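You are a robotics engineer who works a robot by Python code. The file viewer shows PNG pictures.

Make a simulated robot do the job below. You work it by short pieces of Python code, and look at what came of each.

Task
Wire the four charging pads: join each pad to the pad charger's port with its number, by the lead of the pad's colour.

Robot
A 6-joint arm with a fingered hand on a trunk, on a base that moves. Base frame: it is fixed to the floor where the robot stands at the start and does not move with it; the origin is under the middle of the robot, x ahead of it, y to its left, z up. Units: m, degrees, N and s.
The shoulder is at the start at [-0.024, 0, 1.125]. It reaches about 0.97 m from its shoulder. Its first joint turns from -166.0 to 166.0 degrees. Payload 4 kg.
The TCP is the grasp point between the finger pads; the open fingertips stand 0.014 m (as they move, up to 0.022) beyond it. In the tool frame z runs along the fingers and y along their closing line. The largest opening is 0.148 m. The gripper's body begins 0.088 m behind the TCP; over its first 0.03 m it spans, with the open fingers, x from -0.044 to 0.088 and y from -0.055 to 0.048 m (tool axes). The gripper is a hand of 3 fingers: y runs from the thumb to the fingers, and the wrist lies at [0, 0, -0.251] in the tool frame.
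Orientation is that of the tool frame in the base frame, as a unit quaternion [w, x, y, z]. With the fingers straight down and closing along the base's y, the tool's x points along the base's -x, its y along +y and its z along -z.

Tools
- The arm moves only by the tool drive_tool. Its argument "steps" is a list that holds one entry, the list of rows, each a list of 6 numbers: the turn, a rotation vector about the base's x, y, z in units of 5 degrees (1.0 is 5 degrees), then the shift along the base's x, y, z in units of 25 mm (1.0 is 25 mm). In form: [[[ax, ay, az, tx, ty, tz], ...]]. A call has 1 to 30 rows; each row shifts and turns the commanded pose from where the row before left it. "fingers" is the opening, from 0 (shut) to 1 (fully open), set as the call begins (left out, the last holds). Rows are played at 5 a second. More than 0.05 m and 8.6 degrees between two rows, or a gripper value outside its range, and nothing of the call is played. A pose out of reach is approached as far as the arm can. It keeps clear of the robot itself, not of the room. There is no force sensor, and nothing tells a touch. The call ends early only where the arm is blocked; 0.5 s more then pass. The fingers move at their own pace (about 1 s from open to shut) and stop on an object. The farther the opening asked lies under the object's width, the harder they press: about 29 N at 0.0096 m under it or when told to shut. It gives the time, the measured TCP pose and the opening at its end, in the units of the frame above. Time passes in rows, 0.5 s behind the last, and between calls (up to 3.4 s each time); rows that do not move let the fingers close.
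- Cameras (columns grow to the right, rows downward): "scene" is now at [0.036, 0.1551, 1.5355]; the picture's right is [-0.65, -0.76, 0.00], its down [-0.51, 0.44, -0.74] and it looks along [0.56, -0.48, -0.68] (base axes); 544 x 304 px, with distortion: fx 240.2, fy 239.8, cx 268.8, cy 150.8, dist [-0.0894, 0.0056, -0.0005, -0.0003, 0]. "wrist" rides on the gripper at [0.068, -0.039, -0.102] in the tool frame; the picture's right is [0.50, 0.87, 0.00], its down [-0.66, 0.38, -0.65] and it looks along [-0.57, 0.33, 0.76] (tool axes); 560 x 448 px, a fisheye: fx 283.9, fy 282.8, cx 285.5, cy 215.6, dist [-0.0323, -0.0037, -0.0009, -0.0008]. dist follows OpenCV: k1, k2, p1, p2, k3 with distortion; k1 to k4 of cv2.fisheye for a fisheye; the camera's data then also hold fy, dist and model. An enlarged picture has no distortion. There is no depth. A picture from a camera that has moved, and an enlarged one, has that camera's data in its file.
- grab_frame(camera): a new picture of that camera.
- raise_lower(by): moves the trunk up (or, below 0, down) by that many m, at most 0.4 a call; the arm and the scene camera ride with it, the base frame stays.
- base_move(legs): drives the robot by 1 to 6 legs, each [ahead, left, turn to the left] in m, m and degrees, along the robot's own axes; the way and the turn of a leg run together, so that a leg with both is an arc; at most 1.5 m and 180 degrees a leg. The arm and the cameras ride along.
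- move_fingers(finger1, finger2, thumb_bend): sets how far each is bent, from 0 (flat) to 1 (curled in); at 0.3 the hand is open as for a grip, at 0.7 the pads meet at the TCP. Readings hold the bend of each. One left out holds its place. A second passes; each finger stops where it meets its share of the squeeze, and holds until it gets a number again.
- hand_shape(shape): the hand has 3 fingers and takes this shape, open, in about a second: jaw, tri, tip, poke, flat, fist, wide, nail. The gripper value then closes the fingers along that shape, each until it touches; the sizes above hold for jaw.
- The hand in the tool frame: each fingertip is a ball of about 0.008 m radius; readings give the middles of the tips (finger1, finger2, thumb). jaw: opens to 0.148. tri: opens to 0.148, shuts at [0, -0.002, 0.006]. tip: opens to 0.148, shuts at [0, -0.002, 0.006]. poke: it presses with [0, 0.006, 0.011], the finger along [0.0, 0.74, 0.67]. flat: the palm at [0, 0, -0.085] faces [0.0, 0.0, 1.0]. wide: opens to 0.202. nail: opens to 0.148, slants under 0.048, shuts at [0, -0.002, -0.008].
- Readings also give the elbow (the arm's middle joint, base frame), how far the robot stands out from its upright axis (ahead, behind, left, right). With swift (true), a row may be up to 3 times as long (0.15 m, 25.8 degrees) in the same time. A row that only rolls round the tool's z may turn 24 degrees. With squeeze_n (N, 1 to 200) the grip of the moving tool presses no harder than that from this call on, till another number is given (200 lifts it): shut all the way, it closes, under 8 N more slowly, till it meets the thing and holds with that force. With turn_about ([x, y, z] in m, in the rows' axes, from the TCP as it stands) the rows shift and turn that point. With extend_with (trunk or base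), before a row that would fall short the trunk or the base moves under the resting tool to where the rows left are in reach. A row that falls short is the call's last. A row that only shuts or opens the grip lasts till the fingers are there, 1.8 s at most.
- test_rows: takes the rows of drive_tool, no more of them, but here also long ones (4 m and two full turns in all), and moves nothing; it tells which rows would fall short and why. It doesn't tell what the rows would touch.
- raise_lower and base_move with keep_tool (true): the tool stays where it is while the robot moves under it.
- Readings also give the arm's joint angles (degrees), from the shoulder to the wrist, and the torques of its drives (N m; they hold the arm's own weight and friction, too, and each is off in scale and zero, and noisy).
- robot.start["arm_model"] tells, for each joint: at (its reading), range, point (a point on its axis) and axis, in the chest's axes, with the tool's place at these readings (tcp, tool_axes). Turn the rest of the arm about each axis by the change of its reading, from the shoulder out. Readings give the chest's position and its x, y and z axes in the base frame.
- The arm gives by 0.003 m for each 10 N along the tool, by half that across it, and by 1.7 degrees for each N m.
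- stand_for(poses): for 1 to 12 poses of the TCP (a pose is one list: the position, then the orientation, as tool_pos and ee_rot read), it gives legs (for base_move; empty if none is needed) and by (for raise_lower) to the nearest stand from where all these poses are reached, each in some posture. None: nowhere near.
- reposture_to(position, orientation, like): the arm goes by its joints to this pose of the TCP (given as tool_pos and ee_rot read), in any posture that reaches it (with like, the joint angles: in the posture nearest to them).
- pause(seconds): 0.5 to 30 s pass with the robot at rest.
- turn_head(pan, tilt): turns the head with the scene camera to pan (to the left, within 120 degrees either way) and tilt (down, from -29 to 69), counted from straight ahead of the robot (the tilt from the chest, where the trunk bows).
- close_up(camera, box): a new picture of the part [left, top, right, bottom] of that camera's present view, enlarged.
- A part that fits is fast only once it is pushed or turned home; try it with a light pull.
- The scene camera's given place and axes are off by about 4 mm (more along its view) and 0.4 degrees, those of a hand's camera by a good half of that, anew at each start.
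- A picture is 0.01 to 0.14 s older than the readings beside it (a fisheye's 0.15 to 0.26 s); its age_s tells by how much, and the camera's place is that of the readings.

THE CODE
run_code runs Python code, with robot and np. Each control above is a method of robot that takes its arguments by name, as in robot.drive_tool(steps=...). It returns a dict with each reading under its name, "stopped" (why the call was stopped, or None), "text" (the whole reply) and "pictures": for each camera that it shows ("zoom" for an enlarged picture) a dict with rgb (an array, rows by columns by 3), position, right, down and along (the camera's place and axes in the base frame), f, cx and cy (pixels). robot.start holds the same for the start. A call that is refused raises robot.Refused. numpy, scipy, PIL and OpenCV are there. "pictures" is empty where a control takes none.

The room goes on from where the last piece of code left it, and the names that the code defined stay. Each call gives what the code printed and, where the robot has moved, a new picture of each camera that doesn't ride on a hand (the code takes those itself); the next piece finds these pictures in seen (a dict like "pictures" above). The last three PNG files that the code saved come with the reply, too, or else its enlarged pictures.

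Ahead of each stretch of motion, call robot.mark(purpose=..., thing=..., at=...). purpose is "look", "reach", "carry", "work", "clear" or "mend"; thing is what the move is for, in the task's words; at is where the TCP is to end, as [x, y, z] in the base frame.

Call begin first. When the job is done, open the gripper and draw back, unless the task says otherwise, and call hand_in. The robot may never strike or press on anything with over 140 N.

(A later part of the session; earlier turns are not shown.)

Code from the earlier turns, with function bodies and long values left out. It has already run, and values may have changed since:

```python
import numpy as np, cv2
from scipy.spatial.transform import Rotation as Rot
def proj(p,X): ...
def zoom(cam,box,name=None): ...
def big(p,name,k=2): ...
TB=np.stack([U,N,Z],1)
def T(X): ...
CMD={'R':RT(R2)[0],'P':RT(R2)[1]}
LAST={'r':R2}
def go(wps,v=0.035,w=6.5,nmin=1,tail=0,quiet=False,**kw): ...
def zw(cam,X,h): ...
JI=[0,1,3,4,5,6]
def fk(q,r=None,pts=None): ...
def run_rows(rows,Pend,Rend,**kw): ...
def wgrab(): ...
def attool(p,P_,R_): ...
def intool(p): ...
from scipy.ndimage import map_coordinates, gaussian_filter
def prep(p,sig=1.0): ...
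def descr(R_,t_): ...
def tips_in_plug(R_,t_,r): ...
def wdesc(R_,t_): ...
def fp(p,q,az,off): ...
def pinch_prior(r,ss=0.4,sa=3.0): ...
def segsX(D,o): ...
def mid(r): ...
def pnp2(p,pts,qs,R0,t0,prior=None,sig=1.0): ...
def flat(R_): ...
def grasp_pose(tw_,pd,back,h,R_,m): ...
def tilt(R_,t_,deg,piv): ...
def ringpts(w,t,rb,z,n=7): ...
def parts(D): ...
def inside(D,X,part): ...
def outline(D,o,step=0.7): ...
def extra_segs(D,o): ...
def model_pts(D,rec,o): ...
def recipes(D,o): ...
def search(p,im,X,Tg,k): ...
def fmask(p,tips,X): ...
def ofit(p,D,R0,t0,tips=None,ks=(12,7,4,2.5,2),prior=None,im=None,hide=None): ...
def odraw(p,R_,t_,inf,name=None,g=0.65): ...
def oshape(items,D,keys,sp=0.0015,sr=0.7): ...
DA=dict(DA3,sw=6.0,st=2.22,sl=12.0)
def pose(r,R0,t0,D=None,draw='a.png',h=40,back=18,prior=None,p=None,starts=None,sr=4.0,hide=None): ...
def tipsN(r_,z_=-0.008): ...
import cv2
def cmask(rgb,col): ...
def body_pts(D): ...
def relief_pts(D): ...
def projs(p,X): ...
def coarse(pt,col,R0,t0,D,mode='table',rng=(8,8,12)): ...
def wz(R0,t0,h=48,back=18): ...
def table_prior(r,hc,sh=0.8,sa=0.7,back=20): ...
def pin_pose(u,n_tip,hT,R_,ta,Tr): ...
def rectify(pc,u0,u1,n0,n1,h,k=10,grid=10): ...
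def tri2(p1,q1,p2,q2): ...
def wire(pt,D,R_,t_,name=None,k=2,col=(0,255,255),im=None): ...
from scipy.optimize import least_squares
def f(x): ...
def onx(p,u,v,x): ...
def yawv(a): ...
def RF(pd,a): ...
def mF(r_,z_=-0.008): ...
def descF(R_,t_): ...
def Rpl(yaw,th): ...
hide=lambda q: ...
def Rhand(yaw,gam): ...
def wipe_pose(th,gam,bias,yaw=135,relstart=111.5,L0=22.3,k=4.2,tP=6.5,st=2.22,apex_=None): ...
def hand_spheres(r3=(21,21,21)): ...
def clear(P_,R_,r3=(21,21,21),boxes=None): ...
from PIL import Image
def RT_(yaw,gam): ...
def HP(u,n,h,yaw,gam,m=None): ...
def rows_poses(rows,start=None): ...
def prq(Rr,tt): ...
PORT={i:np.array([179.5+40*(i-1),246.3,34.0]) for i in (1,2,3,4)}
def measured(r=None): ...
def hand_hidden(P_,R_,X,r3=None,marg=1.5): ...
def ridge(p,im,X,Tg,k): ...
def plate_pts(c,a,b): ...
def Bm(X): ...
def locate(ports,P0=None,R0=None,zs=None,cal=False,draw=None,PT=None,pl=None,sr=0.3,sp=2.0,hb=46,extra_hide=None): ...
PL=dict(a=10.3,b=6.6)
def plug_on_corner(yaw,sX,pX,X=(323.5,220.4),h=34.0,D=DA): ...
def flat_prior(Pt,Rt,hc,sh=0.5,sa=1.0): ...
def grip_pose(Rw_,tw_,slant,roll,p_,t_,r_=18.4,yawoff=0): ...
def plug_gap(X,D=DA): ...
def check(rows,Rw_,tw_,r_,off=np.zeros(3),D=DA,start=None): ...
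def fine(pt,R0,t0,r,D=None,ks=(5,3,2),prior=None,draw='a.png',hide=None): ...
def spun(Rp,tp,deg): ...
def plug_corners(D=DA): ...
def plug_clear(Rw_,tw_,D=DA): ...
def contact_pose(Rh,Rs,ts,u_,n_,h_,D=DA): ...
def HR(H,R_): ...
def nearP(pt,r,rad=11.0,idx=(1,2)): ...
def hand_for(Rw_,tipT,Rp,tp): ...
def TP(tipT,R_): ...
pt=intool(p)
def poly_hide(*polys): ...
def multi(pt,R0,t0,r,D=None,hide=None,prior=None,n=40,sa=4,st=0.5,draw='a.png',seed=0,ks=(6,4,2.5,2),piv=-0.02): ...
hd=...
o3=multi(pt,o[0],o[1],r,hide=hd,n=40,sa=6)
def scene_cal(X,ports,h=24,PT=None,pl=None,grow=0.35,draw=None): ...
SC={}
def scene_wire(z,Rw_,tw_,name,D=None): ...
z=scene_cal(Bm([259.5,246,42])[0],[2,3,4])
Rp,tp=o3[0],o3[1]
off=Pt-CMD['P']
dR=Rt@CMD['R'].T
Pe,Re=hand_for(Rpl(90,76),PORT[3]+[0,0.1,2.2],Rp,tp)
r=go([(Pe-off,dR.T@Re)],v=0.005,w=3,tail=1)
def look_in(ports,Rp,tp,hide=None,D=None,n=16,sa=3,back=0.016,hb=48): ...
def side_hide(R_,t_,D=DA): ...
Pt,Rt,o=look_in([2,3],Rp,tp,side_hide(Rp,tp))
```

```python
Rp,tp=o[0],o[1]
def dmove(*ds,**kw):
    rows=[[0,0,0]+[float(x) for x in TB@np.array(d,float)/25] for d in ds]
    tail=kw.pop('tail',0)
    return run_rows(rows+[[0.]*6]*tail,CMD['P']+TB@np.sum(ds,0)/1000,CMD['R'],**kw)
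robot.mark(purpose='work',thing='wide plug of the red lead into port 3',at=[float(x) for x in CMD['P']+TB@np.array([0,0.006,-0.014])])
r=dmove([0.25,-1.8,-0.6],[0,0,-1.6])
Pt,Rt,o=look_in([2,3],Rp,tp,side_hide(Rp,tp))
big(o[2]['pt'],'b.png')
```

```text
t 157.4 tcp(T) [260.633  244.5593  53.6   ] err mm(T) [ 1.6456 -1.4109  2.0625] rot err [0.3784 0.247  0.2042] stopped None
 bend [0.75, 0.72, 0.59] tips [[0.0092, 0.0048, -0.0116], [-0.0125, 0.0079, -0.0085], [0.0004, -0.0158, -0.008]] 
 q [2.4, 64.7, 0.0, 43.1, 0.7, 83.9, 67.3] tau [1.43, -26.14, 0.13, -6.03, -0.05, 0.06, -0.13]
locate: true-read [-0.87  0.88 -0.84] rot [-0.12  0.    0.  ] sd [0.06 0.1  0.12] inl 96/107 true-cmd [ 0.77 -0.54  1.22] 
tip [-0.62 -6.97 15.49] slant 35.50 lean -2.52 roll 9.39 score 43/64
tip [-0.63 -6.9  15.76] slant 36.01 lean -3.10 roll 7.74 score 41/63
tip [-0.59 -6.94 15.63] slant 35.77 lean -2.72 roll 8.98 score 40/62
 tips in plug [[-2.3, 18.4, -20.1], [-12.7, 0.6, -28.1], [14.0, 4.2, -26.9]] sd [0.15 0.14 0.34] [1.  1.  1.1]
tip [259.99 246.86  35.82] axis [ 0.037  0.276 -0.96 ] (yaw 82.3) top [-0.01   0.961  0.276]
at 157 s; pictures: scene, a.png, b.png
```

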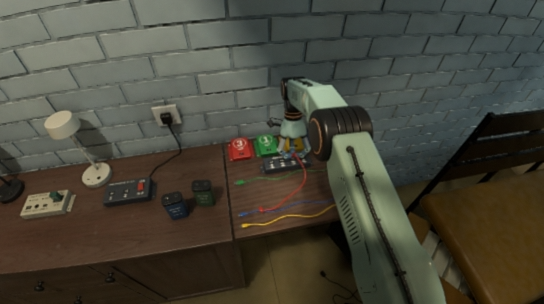

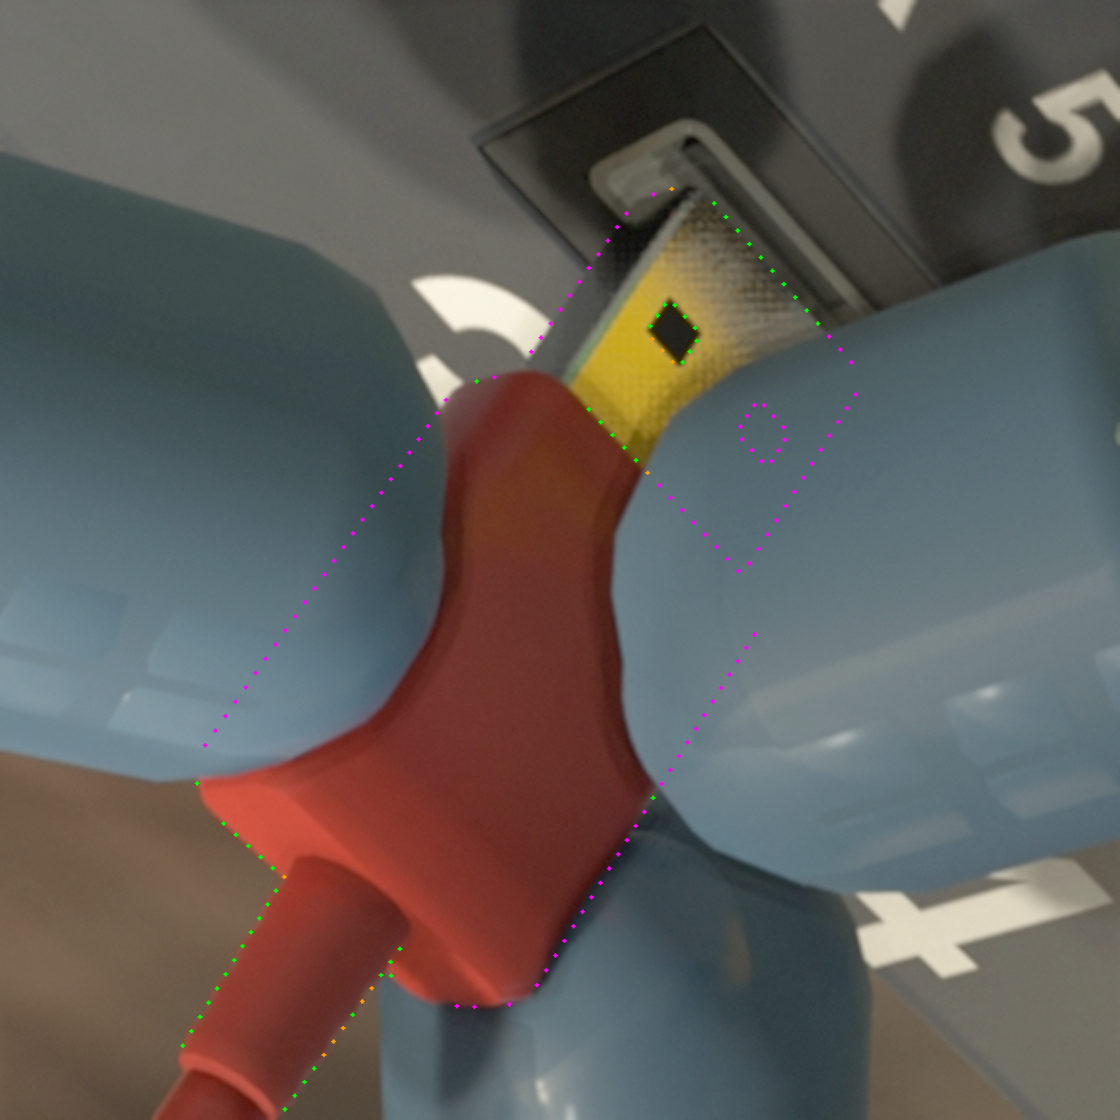

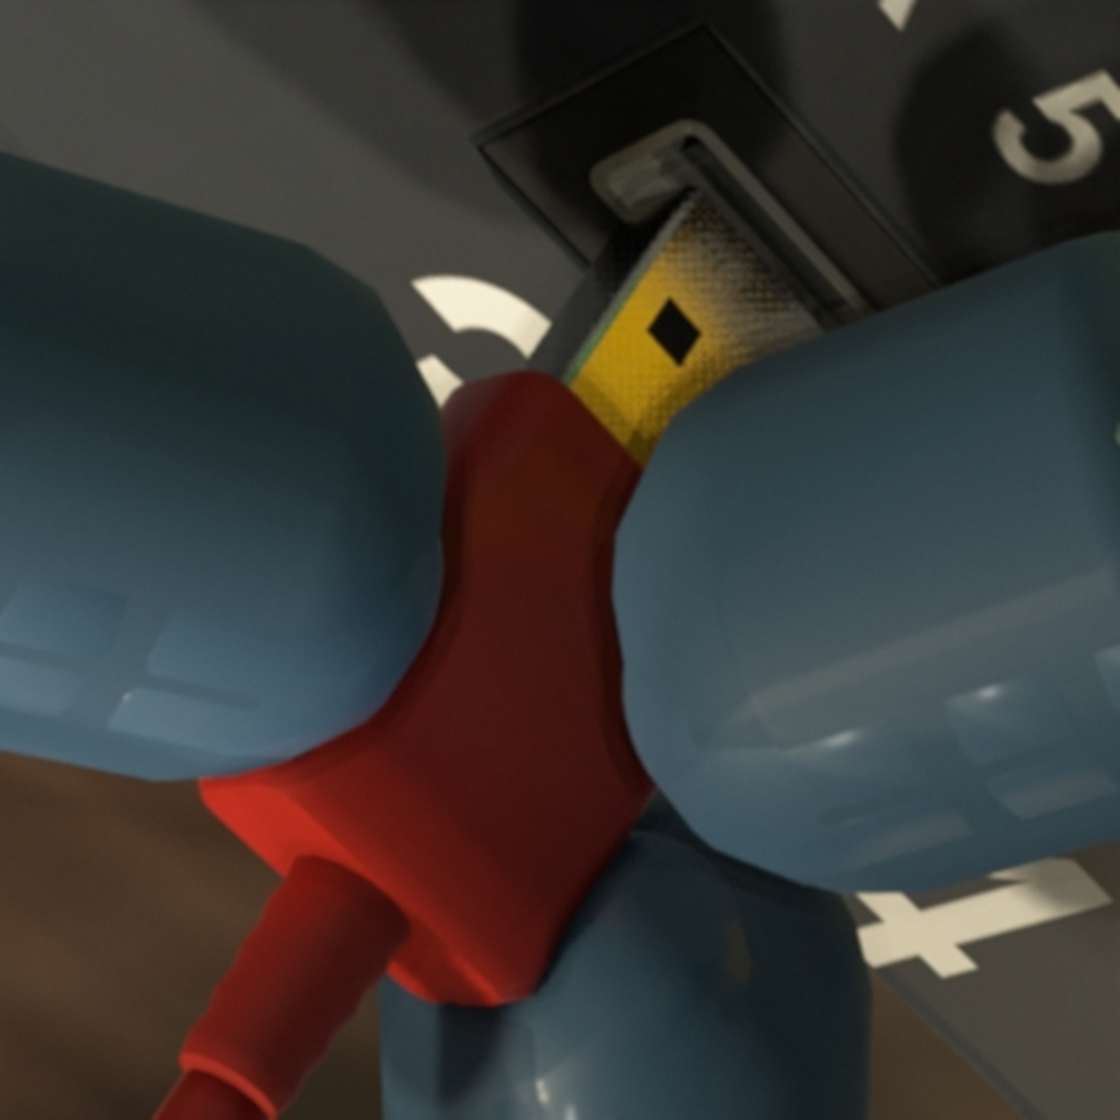

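```python
Rp,tp=o[0],o[1]
r=dmove([-0.3,-0.3,-1.5],[0,0,-1.7])
Pt,Rt,o=look_in([2,3],Rp,tp,side_hide(Rp,tp))
big(o[2]['pt'],'b.png')
```

```text
t 158.1 tcp(T) [260.5429 243.4861  50.3   ] err mm(T) [ 1.8554 -2.1841  1.9625] rot err [0.3784 0.247  0.2042] stopped None
 bend [0.75, 0.72, 0.59] tips [[0.0092, 0.0048, -0.0116], [-0.0125, 0.0079, -0.0085], [0.0004, -0.0158, -0.008]] 
 q [2.4, 64.7, 0.0, 43.6, 0.7, 83.4, 67.3] tau [1.27, -24.2, 0.12, -6.03, -0.12, -0.3, -0.04]
locate: true-read [-0.58  0.83 -0.3 ] rot [-0.12  0.06 -0.05] sd [0.05 0.09 0.11] inl 92/104 true-cmd [ 1.28 -1.35  1.66] 
tip [-0.55 -7.06 14.72] slant 36.97 lean -2.32 roll 6.55 score 41/62
tip [-0.55 -7.06 14.72] slant 36.97 lean -2.31 roll 6.55 score 41/62
tip [-0.55 -7.06 14.71] slant 36.97 lean -2.31 roll 6.56 score 40/62
 tips in plug [[-1.5, 18.4, -19.0], [-12.8, 1.4, -27.5], [14.1, 3.6, -26.4]] sd [0.15 0.16 0.33] [1.1 0.9 1.2]
tip [260.28 246.07  33.77] axis [ 0.044  0.299 -0.953] (yaw 81.6) top [0.038 0.953 0.301]
at 158 s; pictures: scene, a.png, b.png
```

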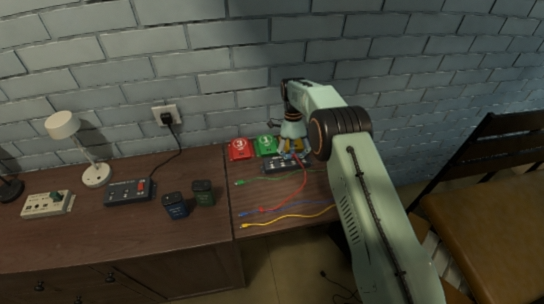

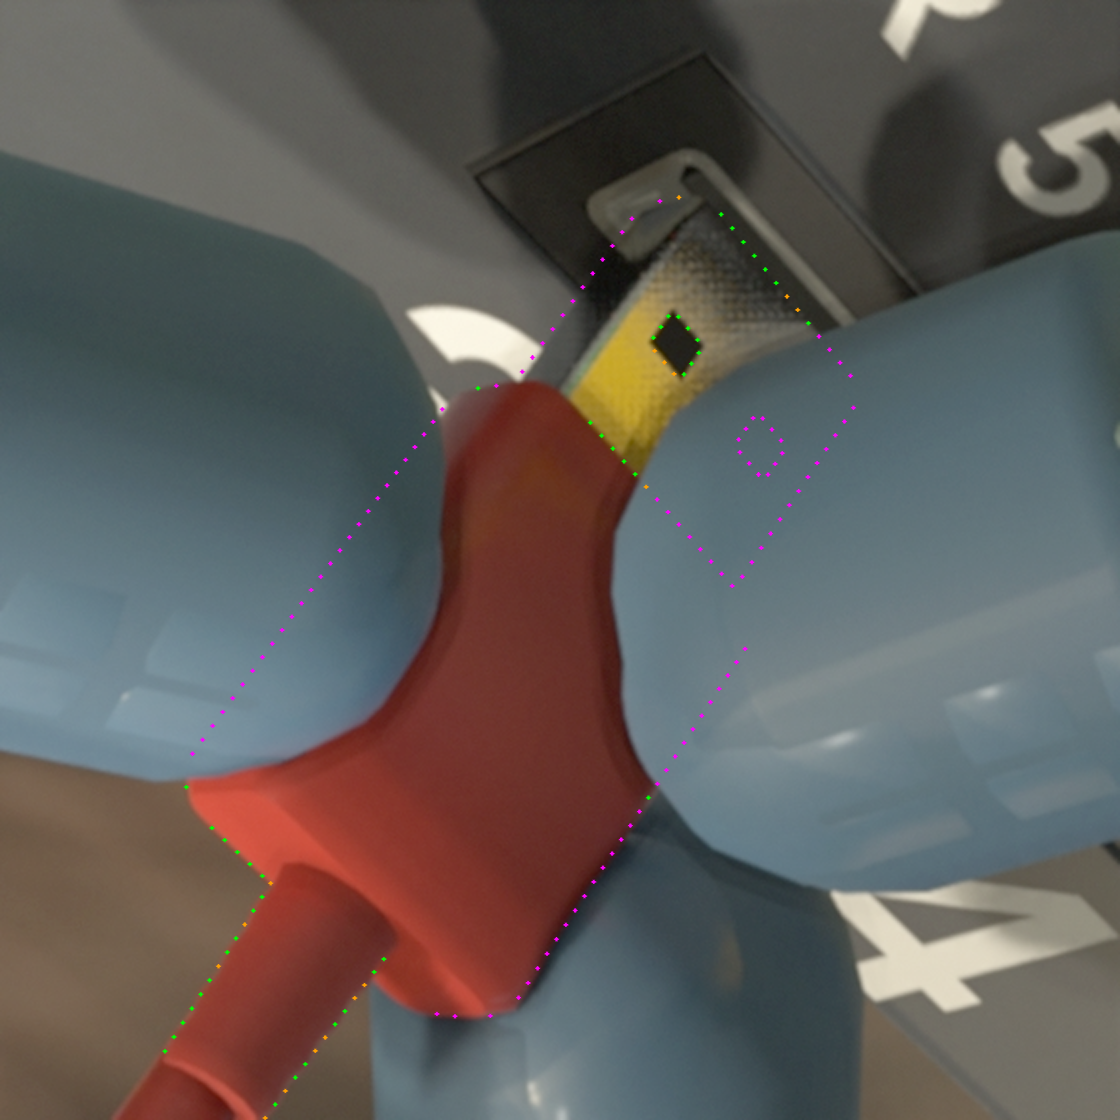

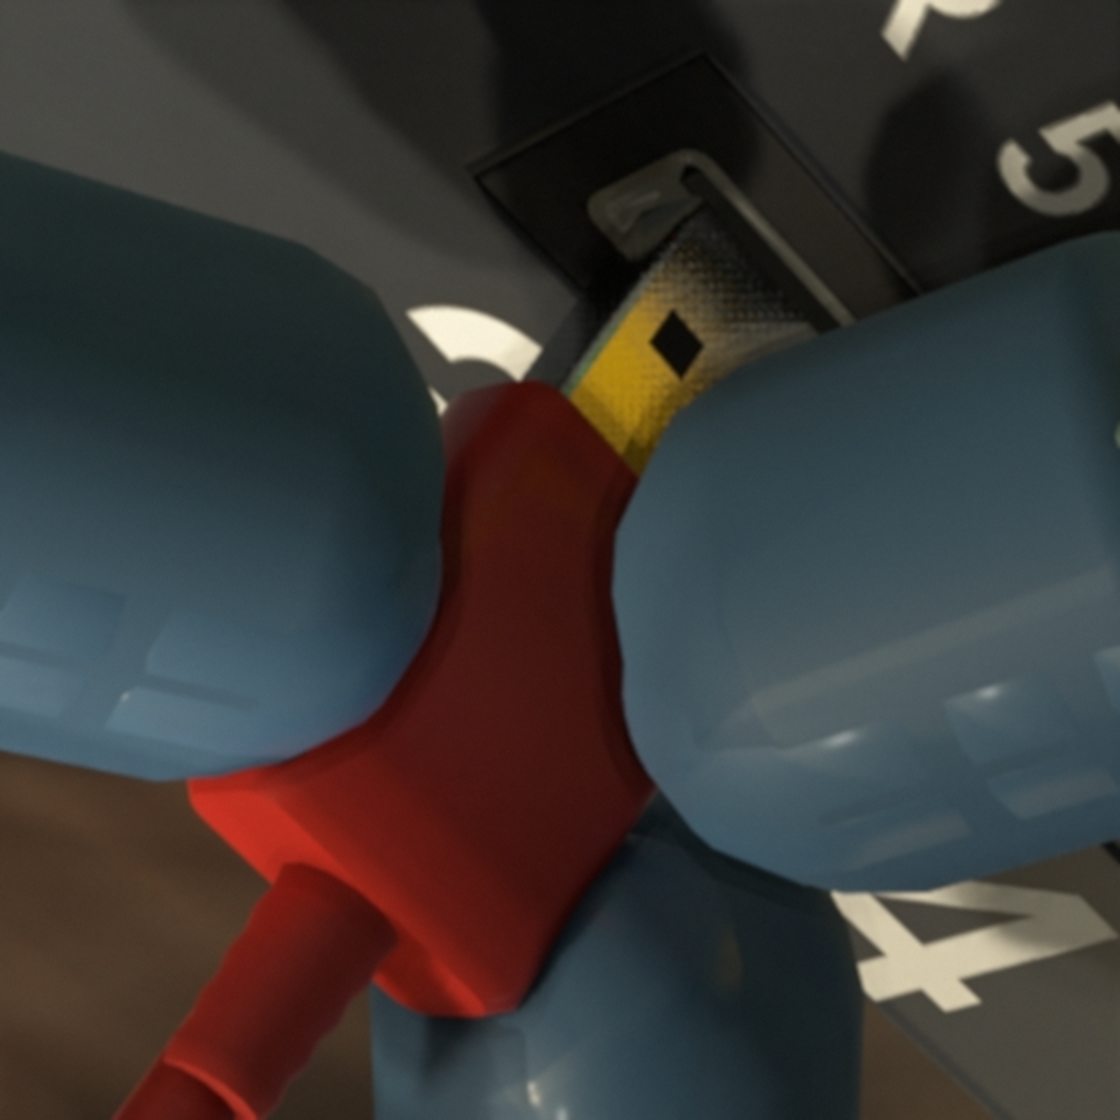

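```python
qn=np.array(r['joint angles'])
def ikf(P_,R_,q0):
    q=np.array(q0,float)
    def f(x):
        q[JI]=x;p,Rr,_=fk(q);return np.concatenate([(p-P_)*10,Rot.from_matrix(Rr@R_.T).as_rotvec()])
    q[JI]=least_squares(f,q[JI].copy(),xtol=1e-12,ftol=1e-12).x;return q
def jac(q):
    J=[];p0,R0_,_=fk(q)
    for j in JI:
        q2=q.copy();q2[j]+=0.01;p1,R1_,_=fk(q2);J.append(np.concatenate([(p1-p0)@TB*1e5,np.degrees(Rot.from_matrix(R1_@R0_.T).as_rotvec())@TB*100]))
    return np.array(J).T
J=jac(qn);print(J.round(2));Ji=np.linalg.inv(J);print(Ji[:,:3].round(3))
for nm,e in (('A',[1.04,-1.11,0.17,.45,.21,-.03]),('B',[0.33,-1.33,-0.23,.23,.16,-.11]),('C',[0.77,-0.54,1.22,.26,.25,.2]),('D',[1.28,-1.35,1.66,.26,.3,.15])):
    print(nm,(Ji@np.array(e)).round(2))
```

```text
[[ 11.23  -0.16  -0.25  -4.34  -0.2    0.  ]
 [ -0.45  -4.81  -6.16   0.22  -4.13   0.  ]
 [  0.06 -10.7   -4.27   0.02   1.44  -0.  ]
 [ -0.    -1.    -1.     0.04  -1.    -0.02]
 [ -0.13   0.04   0.04   0.9    0.05  -0.33]
 [ -0.99  -0.01  -0.01  -0.44   0.01  -0.94]]
[[ 0.082 -0.004  0.   ]
 [ 0.013  0.274 -0.098]
 [-0.026 -0.582  0.033]
 [-0.017  0.    -0.   ]
 [ 0.014  0.308  0.065]
 [-0.079  0.007  0.   ]]
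A [ 0.17 -0.87  1.7   0.2  -1.27 -0.25]
B [ 0.1  -0.62  1.31  0.18 -0.91 -0.08]
C [ 0.13 -0.57  0.94  0.16 -0.61 -0.43]
D [ 0.2  -0.83  1.41  0.21 -0.82 -0.47]
at 158 s; pictures: none, as the robot has not moved
```

```python
Rp,tp=o[0],o[1]
r=dmove([-1.3,0.8,0.2],[0,0.7,0])
Pt,Rt,o=look_in([2,3],Rp,tp,side_hide(Rp,tp))
big(o[2]['pt'],'b.png')
```

```text
t 158.7 tcp(T) [259.9715 244.6708  50.2   ] err mm(T) [ 2.5841 -2.4994  1.6625] rot err [0.3784 0.247  0.2042] stopped None
 bend [0.75, 0.72, 0.59] tips [[0.0092, 0.0048, -0.0116], [-0.0125, 0.0079, -0.0085], [0.0004, -0.0158, -0.008]] 
 q [2.3, 65.0, 0.0, 43.0, 0.7, 83.7, 67.4] tau [1.21, -24.53, 0.3, -5.73, 0.03, -0.43, -0.12]
locate: true-read [-0.77  0.48 -0.45] rot [-0.2   0.06 -0.08] sd [0.05 0.09 0.1 ] inl 89/102 true-cmd [ 1.82 -2.02  1.21] 
tip [ 0.4  -6.53 14.96] slant 35.75 lean -0.31 roll 7.75 score 41/61
tip [ 0.4  -6.53 14.96] slant 35.76 lean -0.32 roll 7.76 score 41/61
tip [ 0.4  -6.49 15.04] slant 35.82 lean -0.43 roll 7.20 score 39/60
 tips in plug [[-1.6, 18.6, -19.3], [-12.8, 1.1, -26.9], [14.0, 3.9, -26.8]] sd [0.16 0.15 0.36] [1.3 1.3 1.5]
tip [260.35 246.15  33.49] axis [ 0.075  0.272 -0.959] (yaw 74.5) top [0.02  0.961 0.274]
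at 159 s; pictures: scene, a.png, b.png
```

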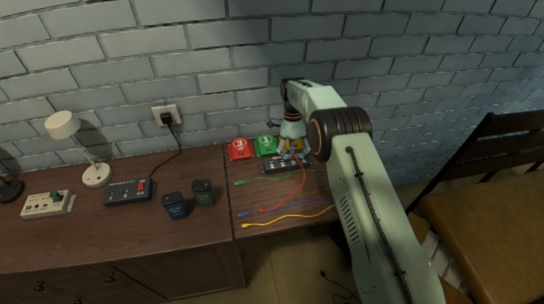

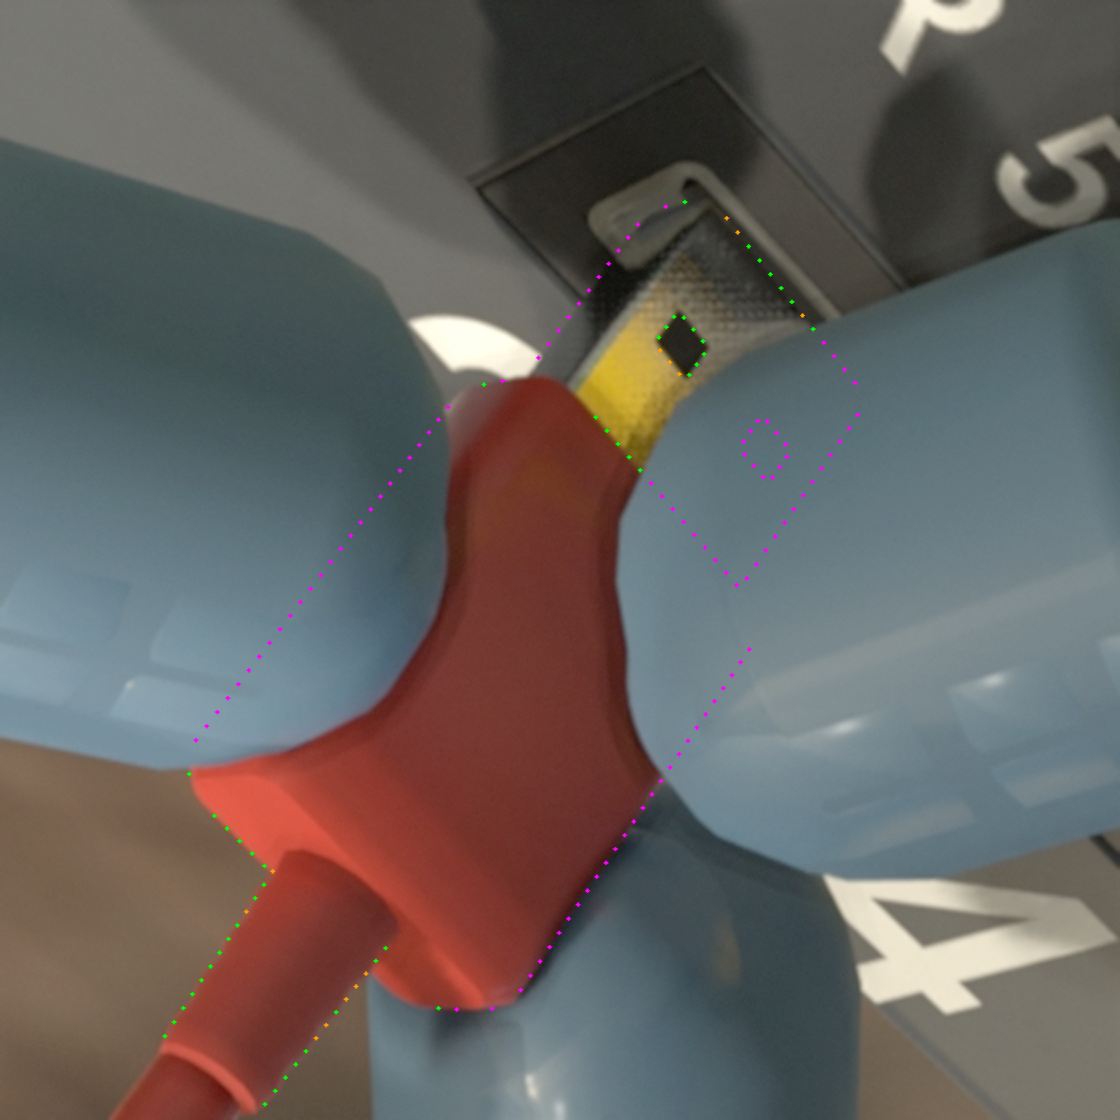

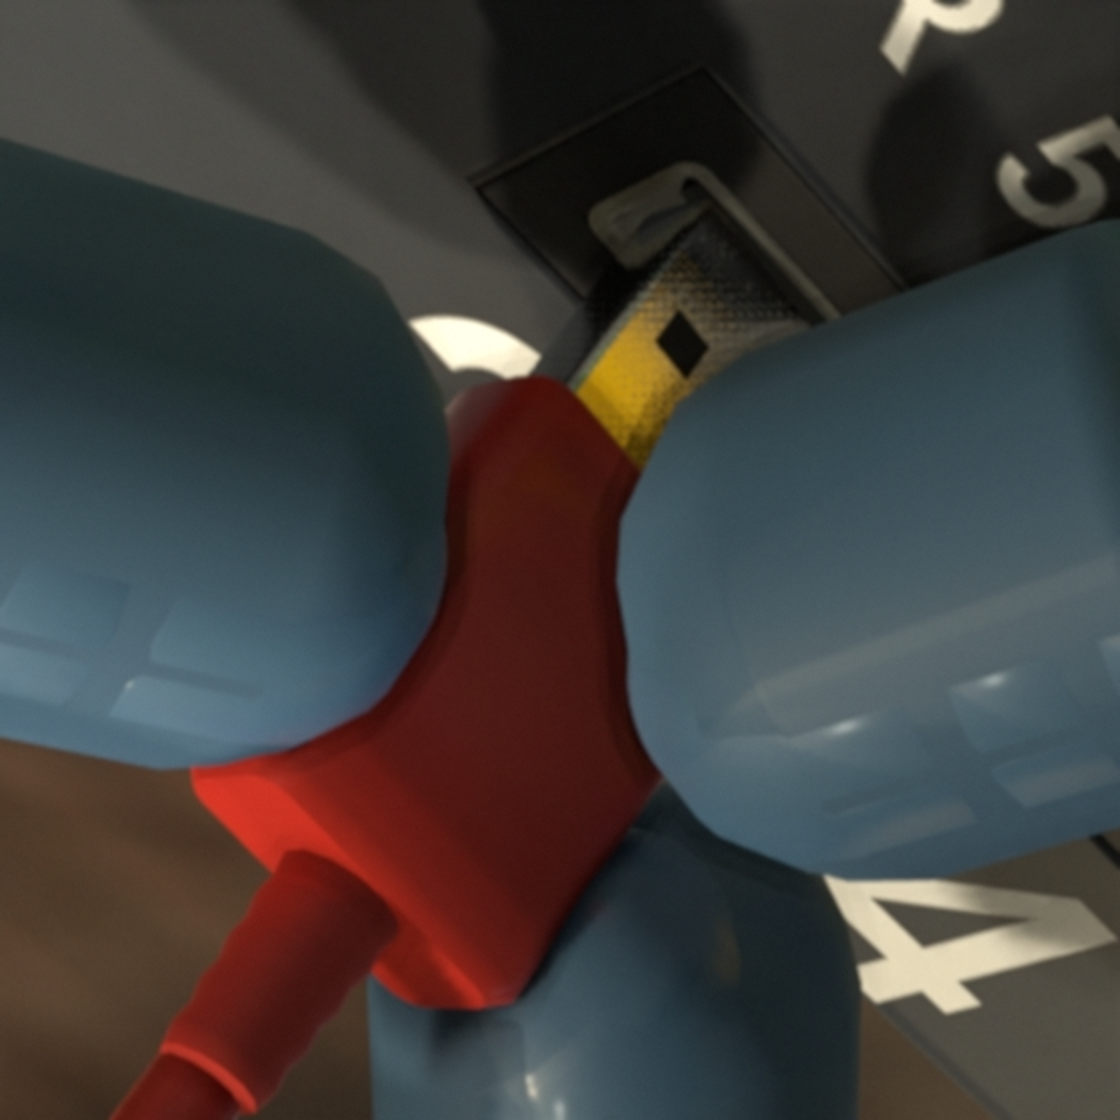

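```python
z=scene_cal(Bm([259.5,246,40])[0],[2,4],h=30)
Rw_,tw_=Rt@o[0],Pt+Rt@o[1]
def scene_crop(z,X,Rw_,tw_,name,D=None,half=70,k=8):
    q=proj(z,X)[0]; x0,y0=int(q[0]-half/2),int(q[1]-half/2)
    c=dict(z); c['rgb']=z['rgb'][y0:y0+half,x0:x0+half]; c['cx']=z['cx']-x0; c['cy']=z['cy']-y0
    a=cv2.resize((255*np.clip(c['rgb']/200.,0,1)**0.6).astype(np.uint8),None,fx=k,fy=k,interpolation=cv2.INTER_CUBIC)
    b=wire(c,D or DA,Rw_,tw_,None,k=k,im=a.copy())
    Image.fromarray(np.concatenate([a,b],1)).save(name)
scene_crop(z,Bm([259.5,246,40])[0],Rw_,tw_,'a.png',half=80,k=7)
pc=attool(o[2]['pt'],Pt,Rt) if False else None
q=proj(attool(intool(wgrab()),Pt,Rt),Bm([256,246.3,34]))[0]; zz=zoom('wrist',[q[0]-24,q[1]-24,q[0]+24,q[1]+24])
pc=attool(intool(zz),Pt,Rt)
im=cv2.resize((255*np.clip(zz['rgb']/180.,0,1)**0.6).astype(np.uint8),None,fx=2,fy=2,interpolation=cv2.INTER_CUBIC)
wire(pc,DA,Rw_,tw_,'b.png',im=im.copy()); Image.fromarray(im).save('c.png')
```

```text
scene shift [  7.84 -11.17] inl 67/128
at 159 s; pictures: a.png, b.png, c.png
```

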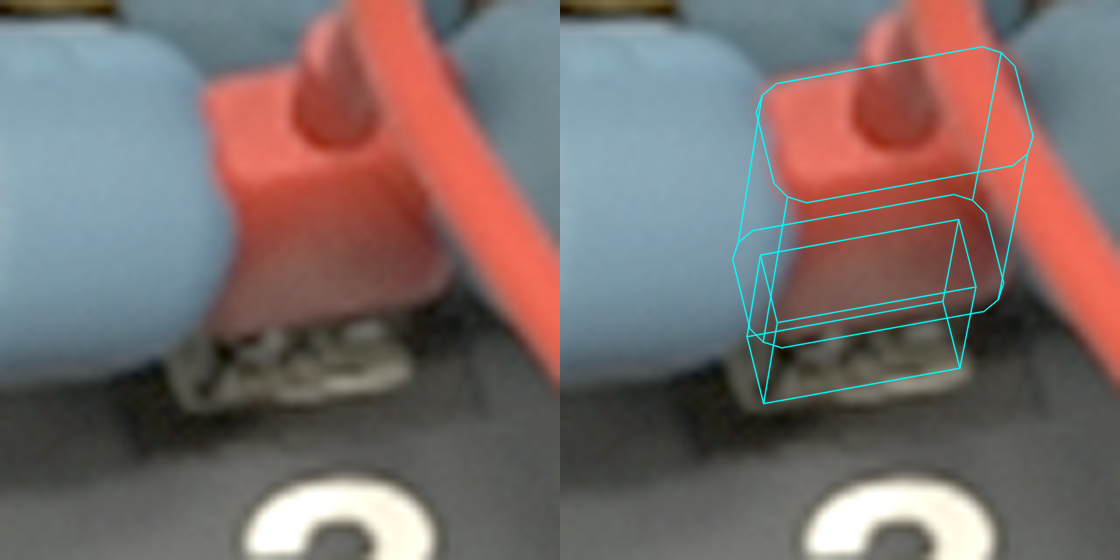

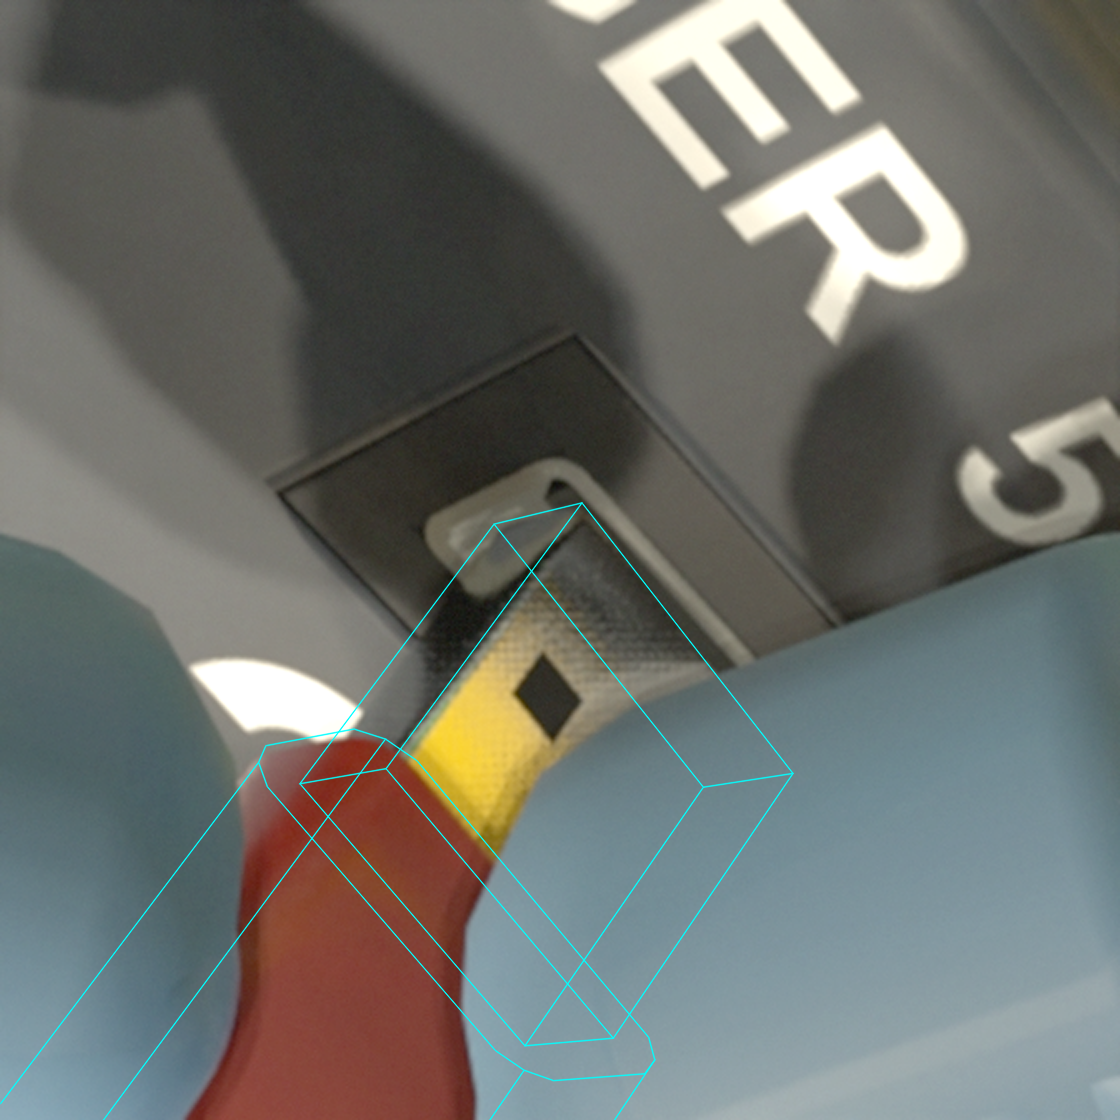

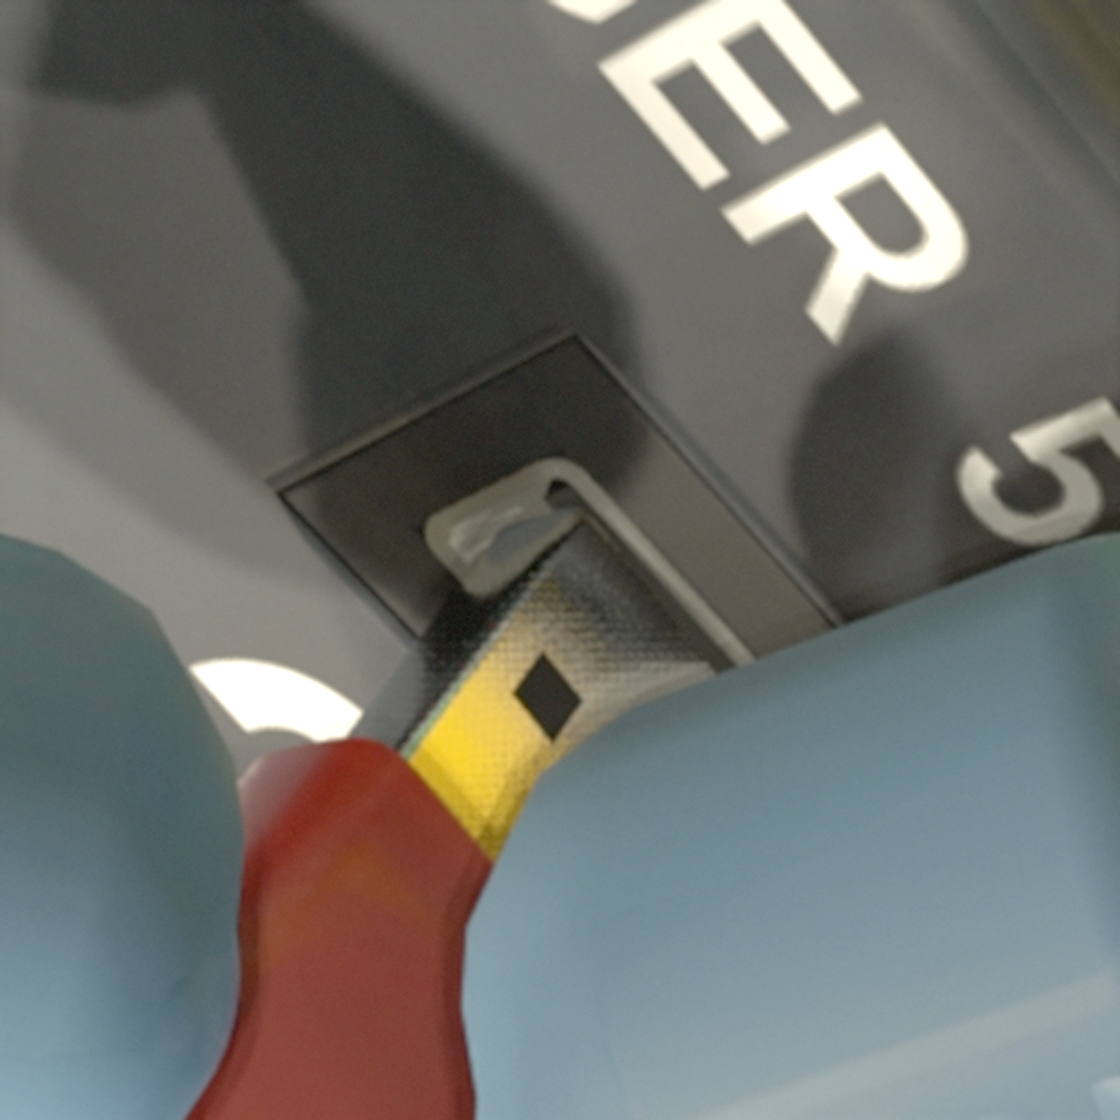

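```python
Rp,tp=o[0],o[1]
r=dmove([0,0,3.0],[0,0,0])
Pt,Rt,o=look_in([2,3],Rp,tp,side_hide(Rp,tp))
big(o[2]['pt'],'b.png')
```

```text
t 159.3 tcp(T) [259.5171 245.473   51.9   ] err mm(T) [ 2.1297 -1.6972  0.3625] rot err [0.3784 0.247  0.2042] stopped None
 bend [0.75, 0.71, 0.59] tips [[0.0092, 0.0048, -0.0116], [-0.0125, 0.0079, -0.0085], [0.0004, -0.0158, -0.008]] 
 q [2.3, 64.7, 0.0, 43.3, 0.7, 83.7, 67.4] tau [1.71, -26.64, 0.75, -5.74, 0.06, 0.11, -0.09]
locate: true-read [-0.57 -0.21 -0.54] rot [-0.22  0.09 -0.08] sd [0.06 0.09 0.11] inl 98/104 true-cmd [ 1.56 -1.91 -0.18] 
tip [ 2.51 -4.79 18.52] slant 35.29 lean -0.35 roll 7.44 score 33/60
tip [ 3.47 -5.12 17.76] slant 34.84 lean 2.14 roll 12.34 score 33/61
tip [ 2.51 -4.78 18.54] slant 35.32 lean -0.38 roll 7.41 score 33/60
 tips in plug [[0.2, 22.2, -21.3], [-11.1, 4.7, -28.9], [15.7, 7.4, -28.7]] sd [0.21 0.19 0.52] [1.5 1.5 1.7]
tip [261.78 243.09  32.4 ] axis [ 0.073  0.264 -0.962] (yaw 74.5) top [0.026 0.963 0.267]
at 159 s; pictures: scene, a.png, b.png
```

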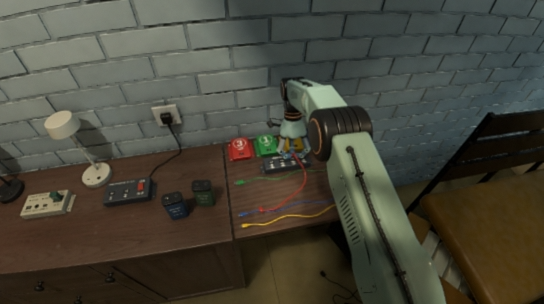

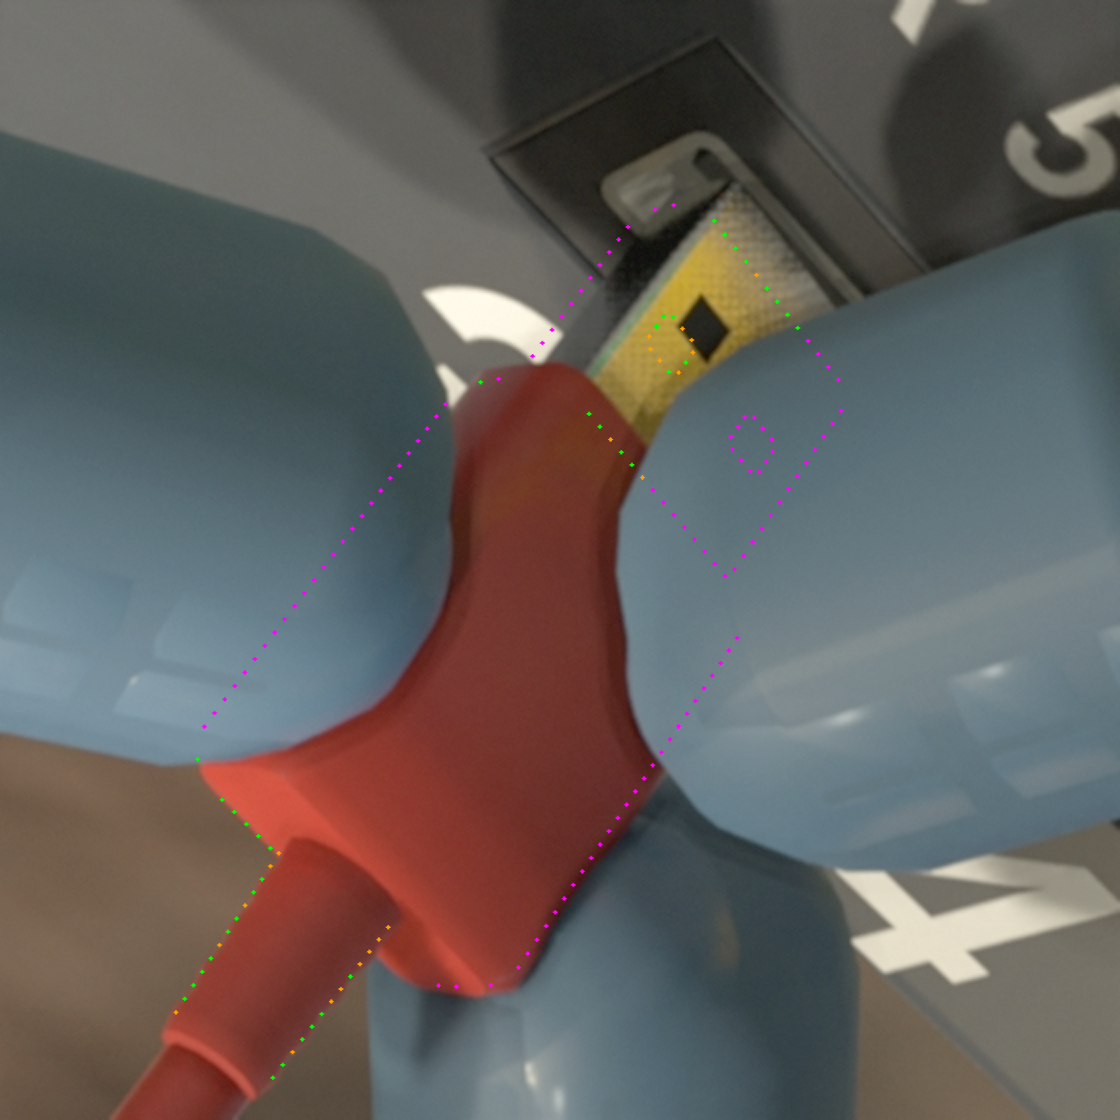

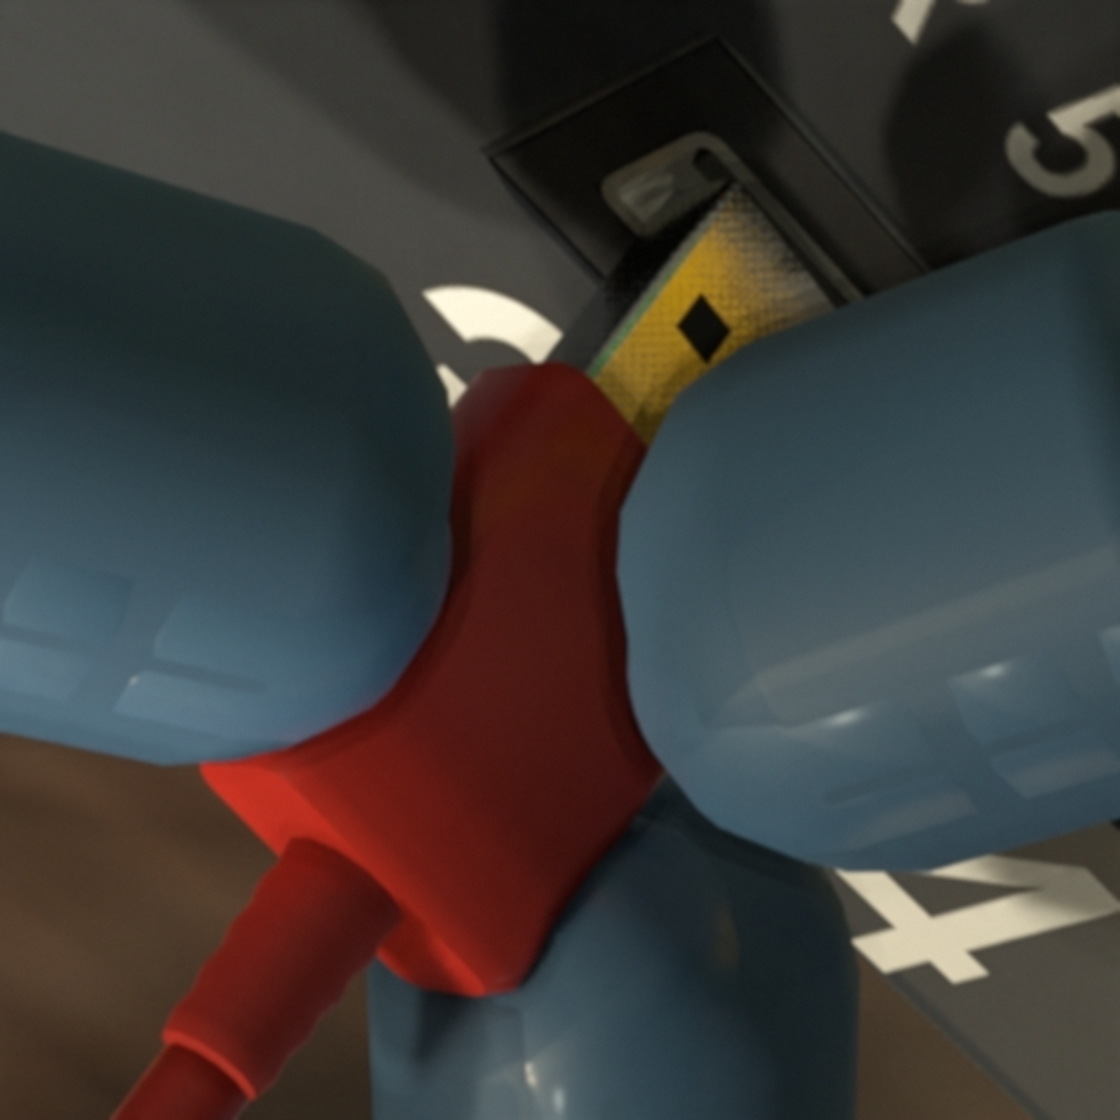

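```python
def edge_map(pt,sig=2.0):
    im=prep(pt,1.0); gx=np.stack([cv2.Sobel(c,cv2.CV_64F,1,0) for c in im]); gy=np.stack([cv2.Sobel(c,cv2.CV_64F,0,1) for c in im])
    Jxx,Jxy,Jyy=(gx*gx).sum(0),(gx*gy).sum(0),(gy*gy).sum(0); m=np.sqrt(Jxx+Jyy); k=1/(m**2+0.12**2)
    return [gaussian_filter(a*k,sig) for a in (Jxx,Jxy,Jyy)]
def global_starts(pt,R0,t0,r,D=None,hide=None,sa=(5,3,3),st=(0.7,0.7,0.9),piv=-0.027,n=6000,keep=10,seed=1):
    D=D or DA; E=edge_map(pt); rng=np.random.default_rng(seed)
    o_=R0.T@(pt['position']-t0)*1000; rec=recipes(D,o_); M,Tg=model_pts(D,rec,o_); X=t0+M@R0.T
    vis=~fmask(pt,r['fingertips'],X)
    if hide: vis&=~hide(proj(pt,X))
    w_=np.array([2.0 if x[0]=='hole' else (0.6 if x[0]=='rel' else 1.0) for x in rec])[vis]; M=M[vis]; Tg=Tg[vis]
    tg=proj(pt,t0+(M+Tg*1e-4)@R0.T)-proj(pt,t0+M@R0.T); tg/=np.linalg.norm(tg,axis=1)[:,None]; nx,ny=-tg[:,1],tg[:,0]
    c=np.array([0,0,piv]); sc_=np.array(list(sa)+list(st))
    def score(x):
        Q=Rot.from_rotvec(np.radians(x[:,:3])).as_matrix(); Y=np.einsum('kij,mj->kmi',Q,M-c)+c+x[:,None,3:]/1000
        q=proj(pt,(t0+Y@R0.T).reshape(-1,3)); v=[map_coordinates(a,[q[:,1],q[:,0]],order=1).reshape(len(x),-1) for a in E]
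        return ((v[0]*nx**2+2*v[1]*nx*ny+v[2]*ny**2-0.25*(v[0]+v[2]))*w_).sum(1)-0.3*((x/sc_)**2).sum(1)
    x=rng.normal(size=(n,6))*sc_; s=score(x)
    for it,f_ in enumerate((0.35,0.2,0.1)):
        top=x[np.argsort(-s)[:100]]; x=np.concatenate([top,np.repeat(top,30,0)+rng.normal(size=(3000,6))*sc_*f_]); s=score(x)
    L=[]
    for i in np.argsort(-s):
        if all(np.abs((x[i]-y)/sc_).max()>0.25 for y in L): L.append(x[i])
        if len(L)>=keep: break
    res=[]
    for y in L:
        Q=Rot.from_rotvec(np.radians(y[:3])).as_matrix(); res.append((R0@Q,t0+R0@(c-Q@c+y[3:]/1000)))
    return res
def track(pt,R0,t0,r,D=None,hide=None,prior=None,draw='a.png',**kw):
    D=D or DA; im=prep(pt); L=[]
    for R1_,t1_ in global_starts(pt,R0,t0,r,D,hide(R0,t0)(pt) if hide else None,**kw):
        try: R_,t_,inf=ofit(pt,D,R1_,t1_,r['fingertips'],ks=(4,2.5,2),prior=prior,im=im,hide=hide(R1_,t1_)(pt) if hide else None)
        except Exception: continue
        inf['q']=inf['score']-0.3*inf['nvis']; L.append((R_,t_,inf))
    L.sort(key=lambda x:-x[2]['q'])
    for R_,t_,inf in L[:3]: print(descr(R_,t_),'score %d/%d'%(inf['score'],inf['nvis']))
    R_,t_,inf=L[0]; inf['pt']=pt; odraw(pt,R_,t_,inf,draw); print(' tips in plug',tips_in_plug(R_,t_,r).round(1).tolist(),'sd',(inf['sd'][:3]*1000).round(2),np.degrees(inf['sd'][3:]).round(1))
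    return L[0]
def look_in(ports,Rp,tp,hide=side_hide,D=None,back=0.016,hb=48,**kw):
    r=LAST['r']; Pt,Rt=locate(ports)
    q=proj(intool(wgrab()),tp-Rp[:,2]*back)[0]; pt=intool(zoom('wrist',[q[0]-hb,q[1]-hb,q[0]+hb,q[1]+hb]))
    o=track(pt,Rp,tp,r,D=D,hide=hide,**kw)
    print(wdesc(Rt@o[0],Pt+Rt@o[1])); return Pt,Rt,o
o=track(o[2]['pt'],Rp,tp,r,hide=side_hide)
print(wdesc(Rt@o[0],Pt+Rt@o[1]))
```

```text
tip [ 0.1  -7.88 14.36] slant 38.49 lean -1.15 roll 6.69 score 41/61
tip [ 0.1  -7.88 14.37] slant 38.51 lean -1.16 roll 6.66 score 41/61
tip [ 0.1  -7.88 14.37] slant 38.50 lean -1.17 roll 6.64 score 41/61
 tips in plug [[-1.2, 18.1, -18.8], [-12.7, 1.2, -27.3], [14.2, 3.5, -26.8]] sd [0.15 0.14 0.32] [1.  0.9 1.1]
tip [260.04 247.76  35.21] axis [ 0.068  0.319 -0.945] (yaw 78.0) top [0.034 0.946 0.322]
at 159 s; pictures: a.png
```

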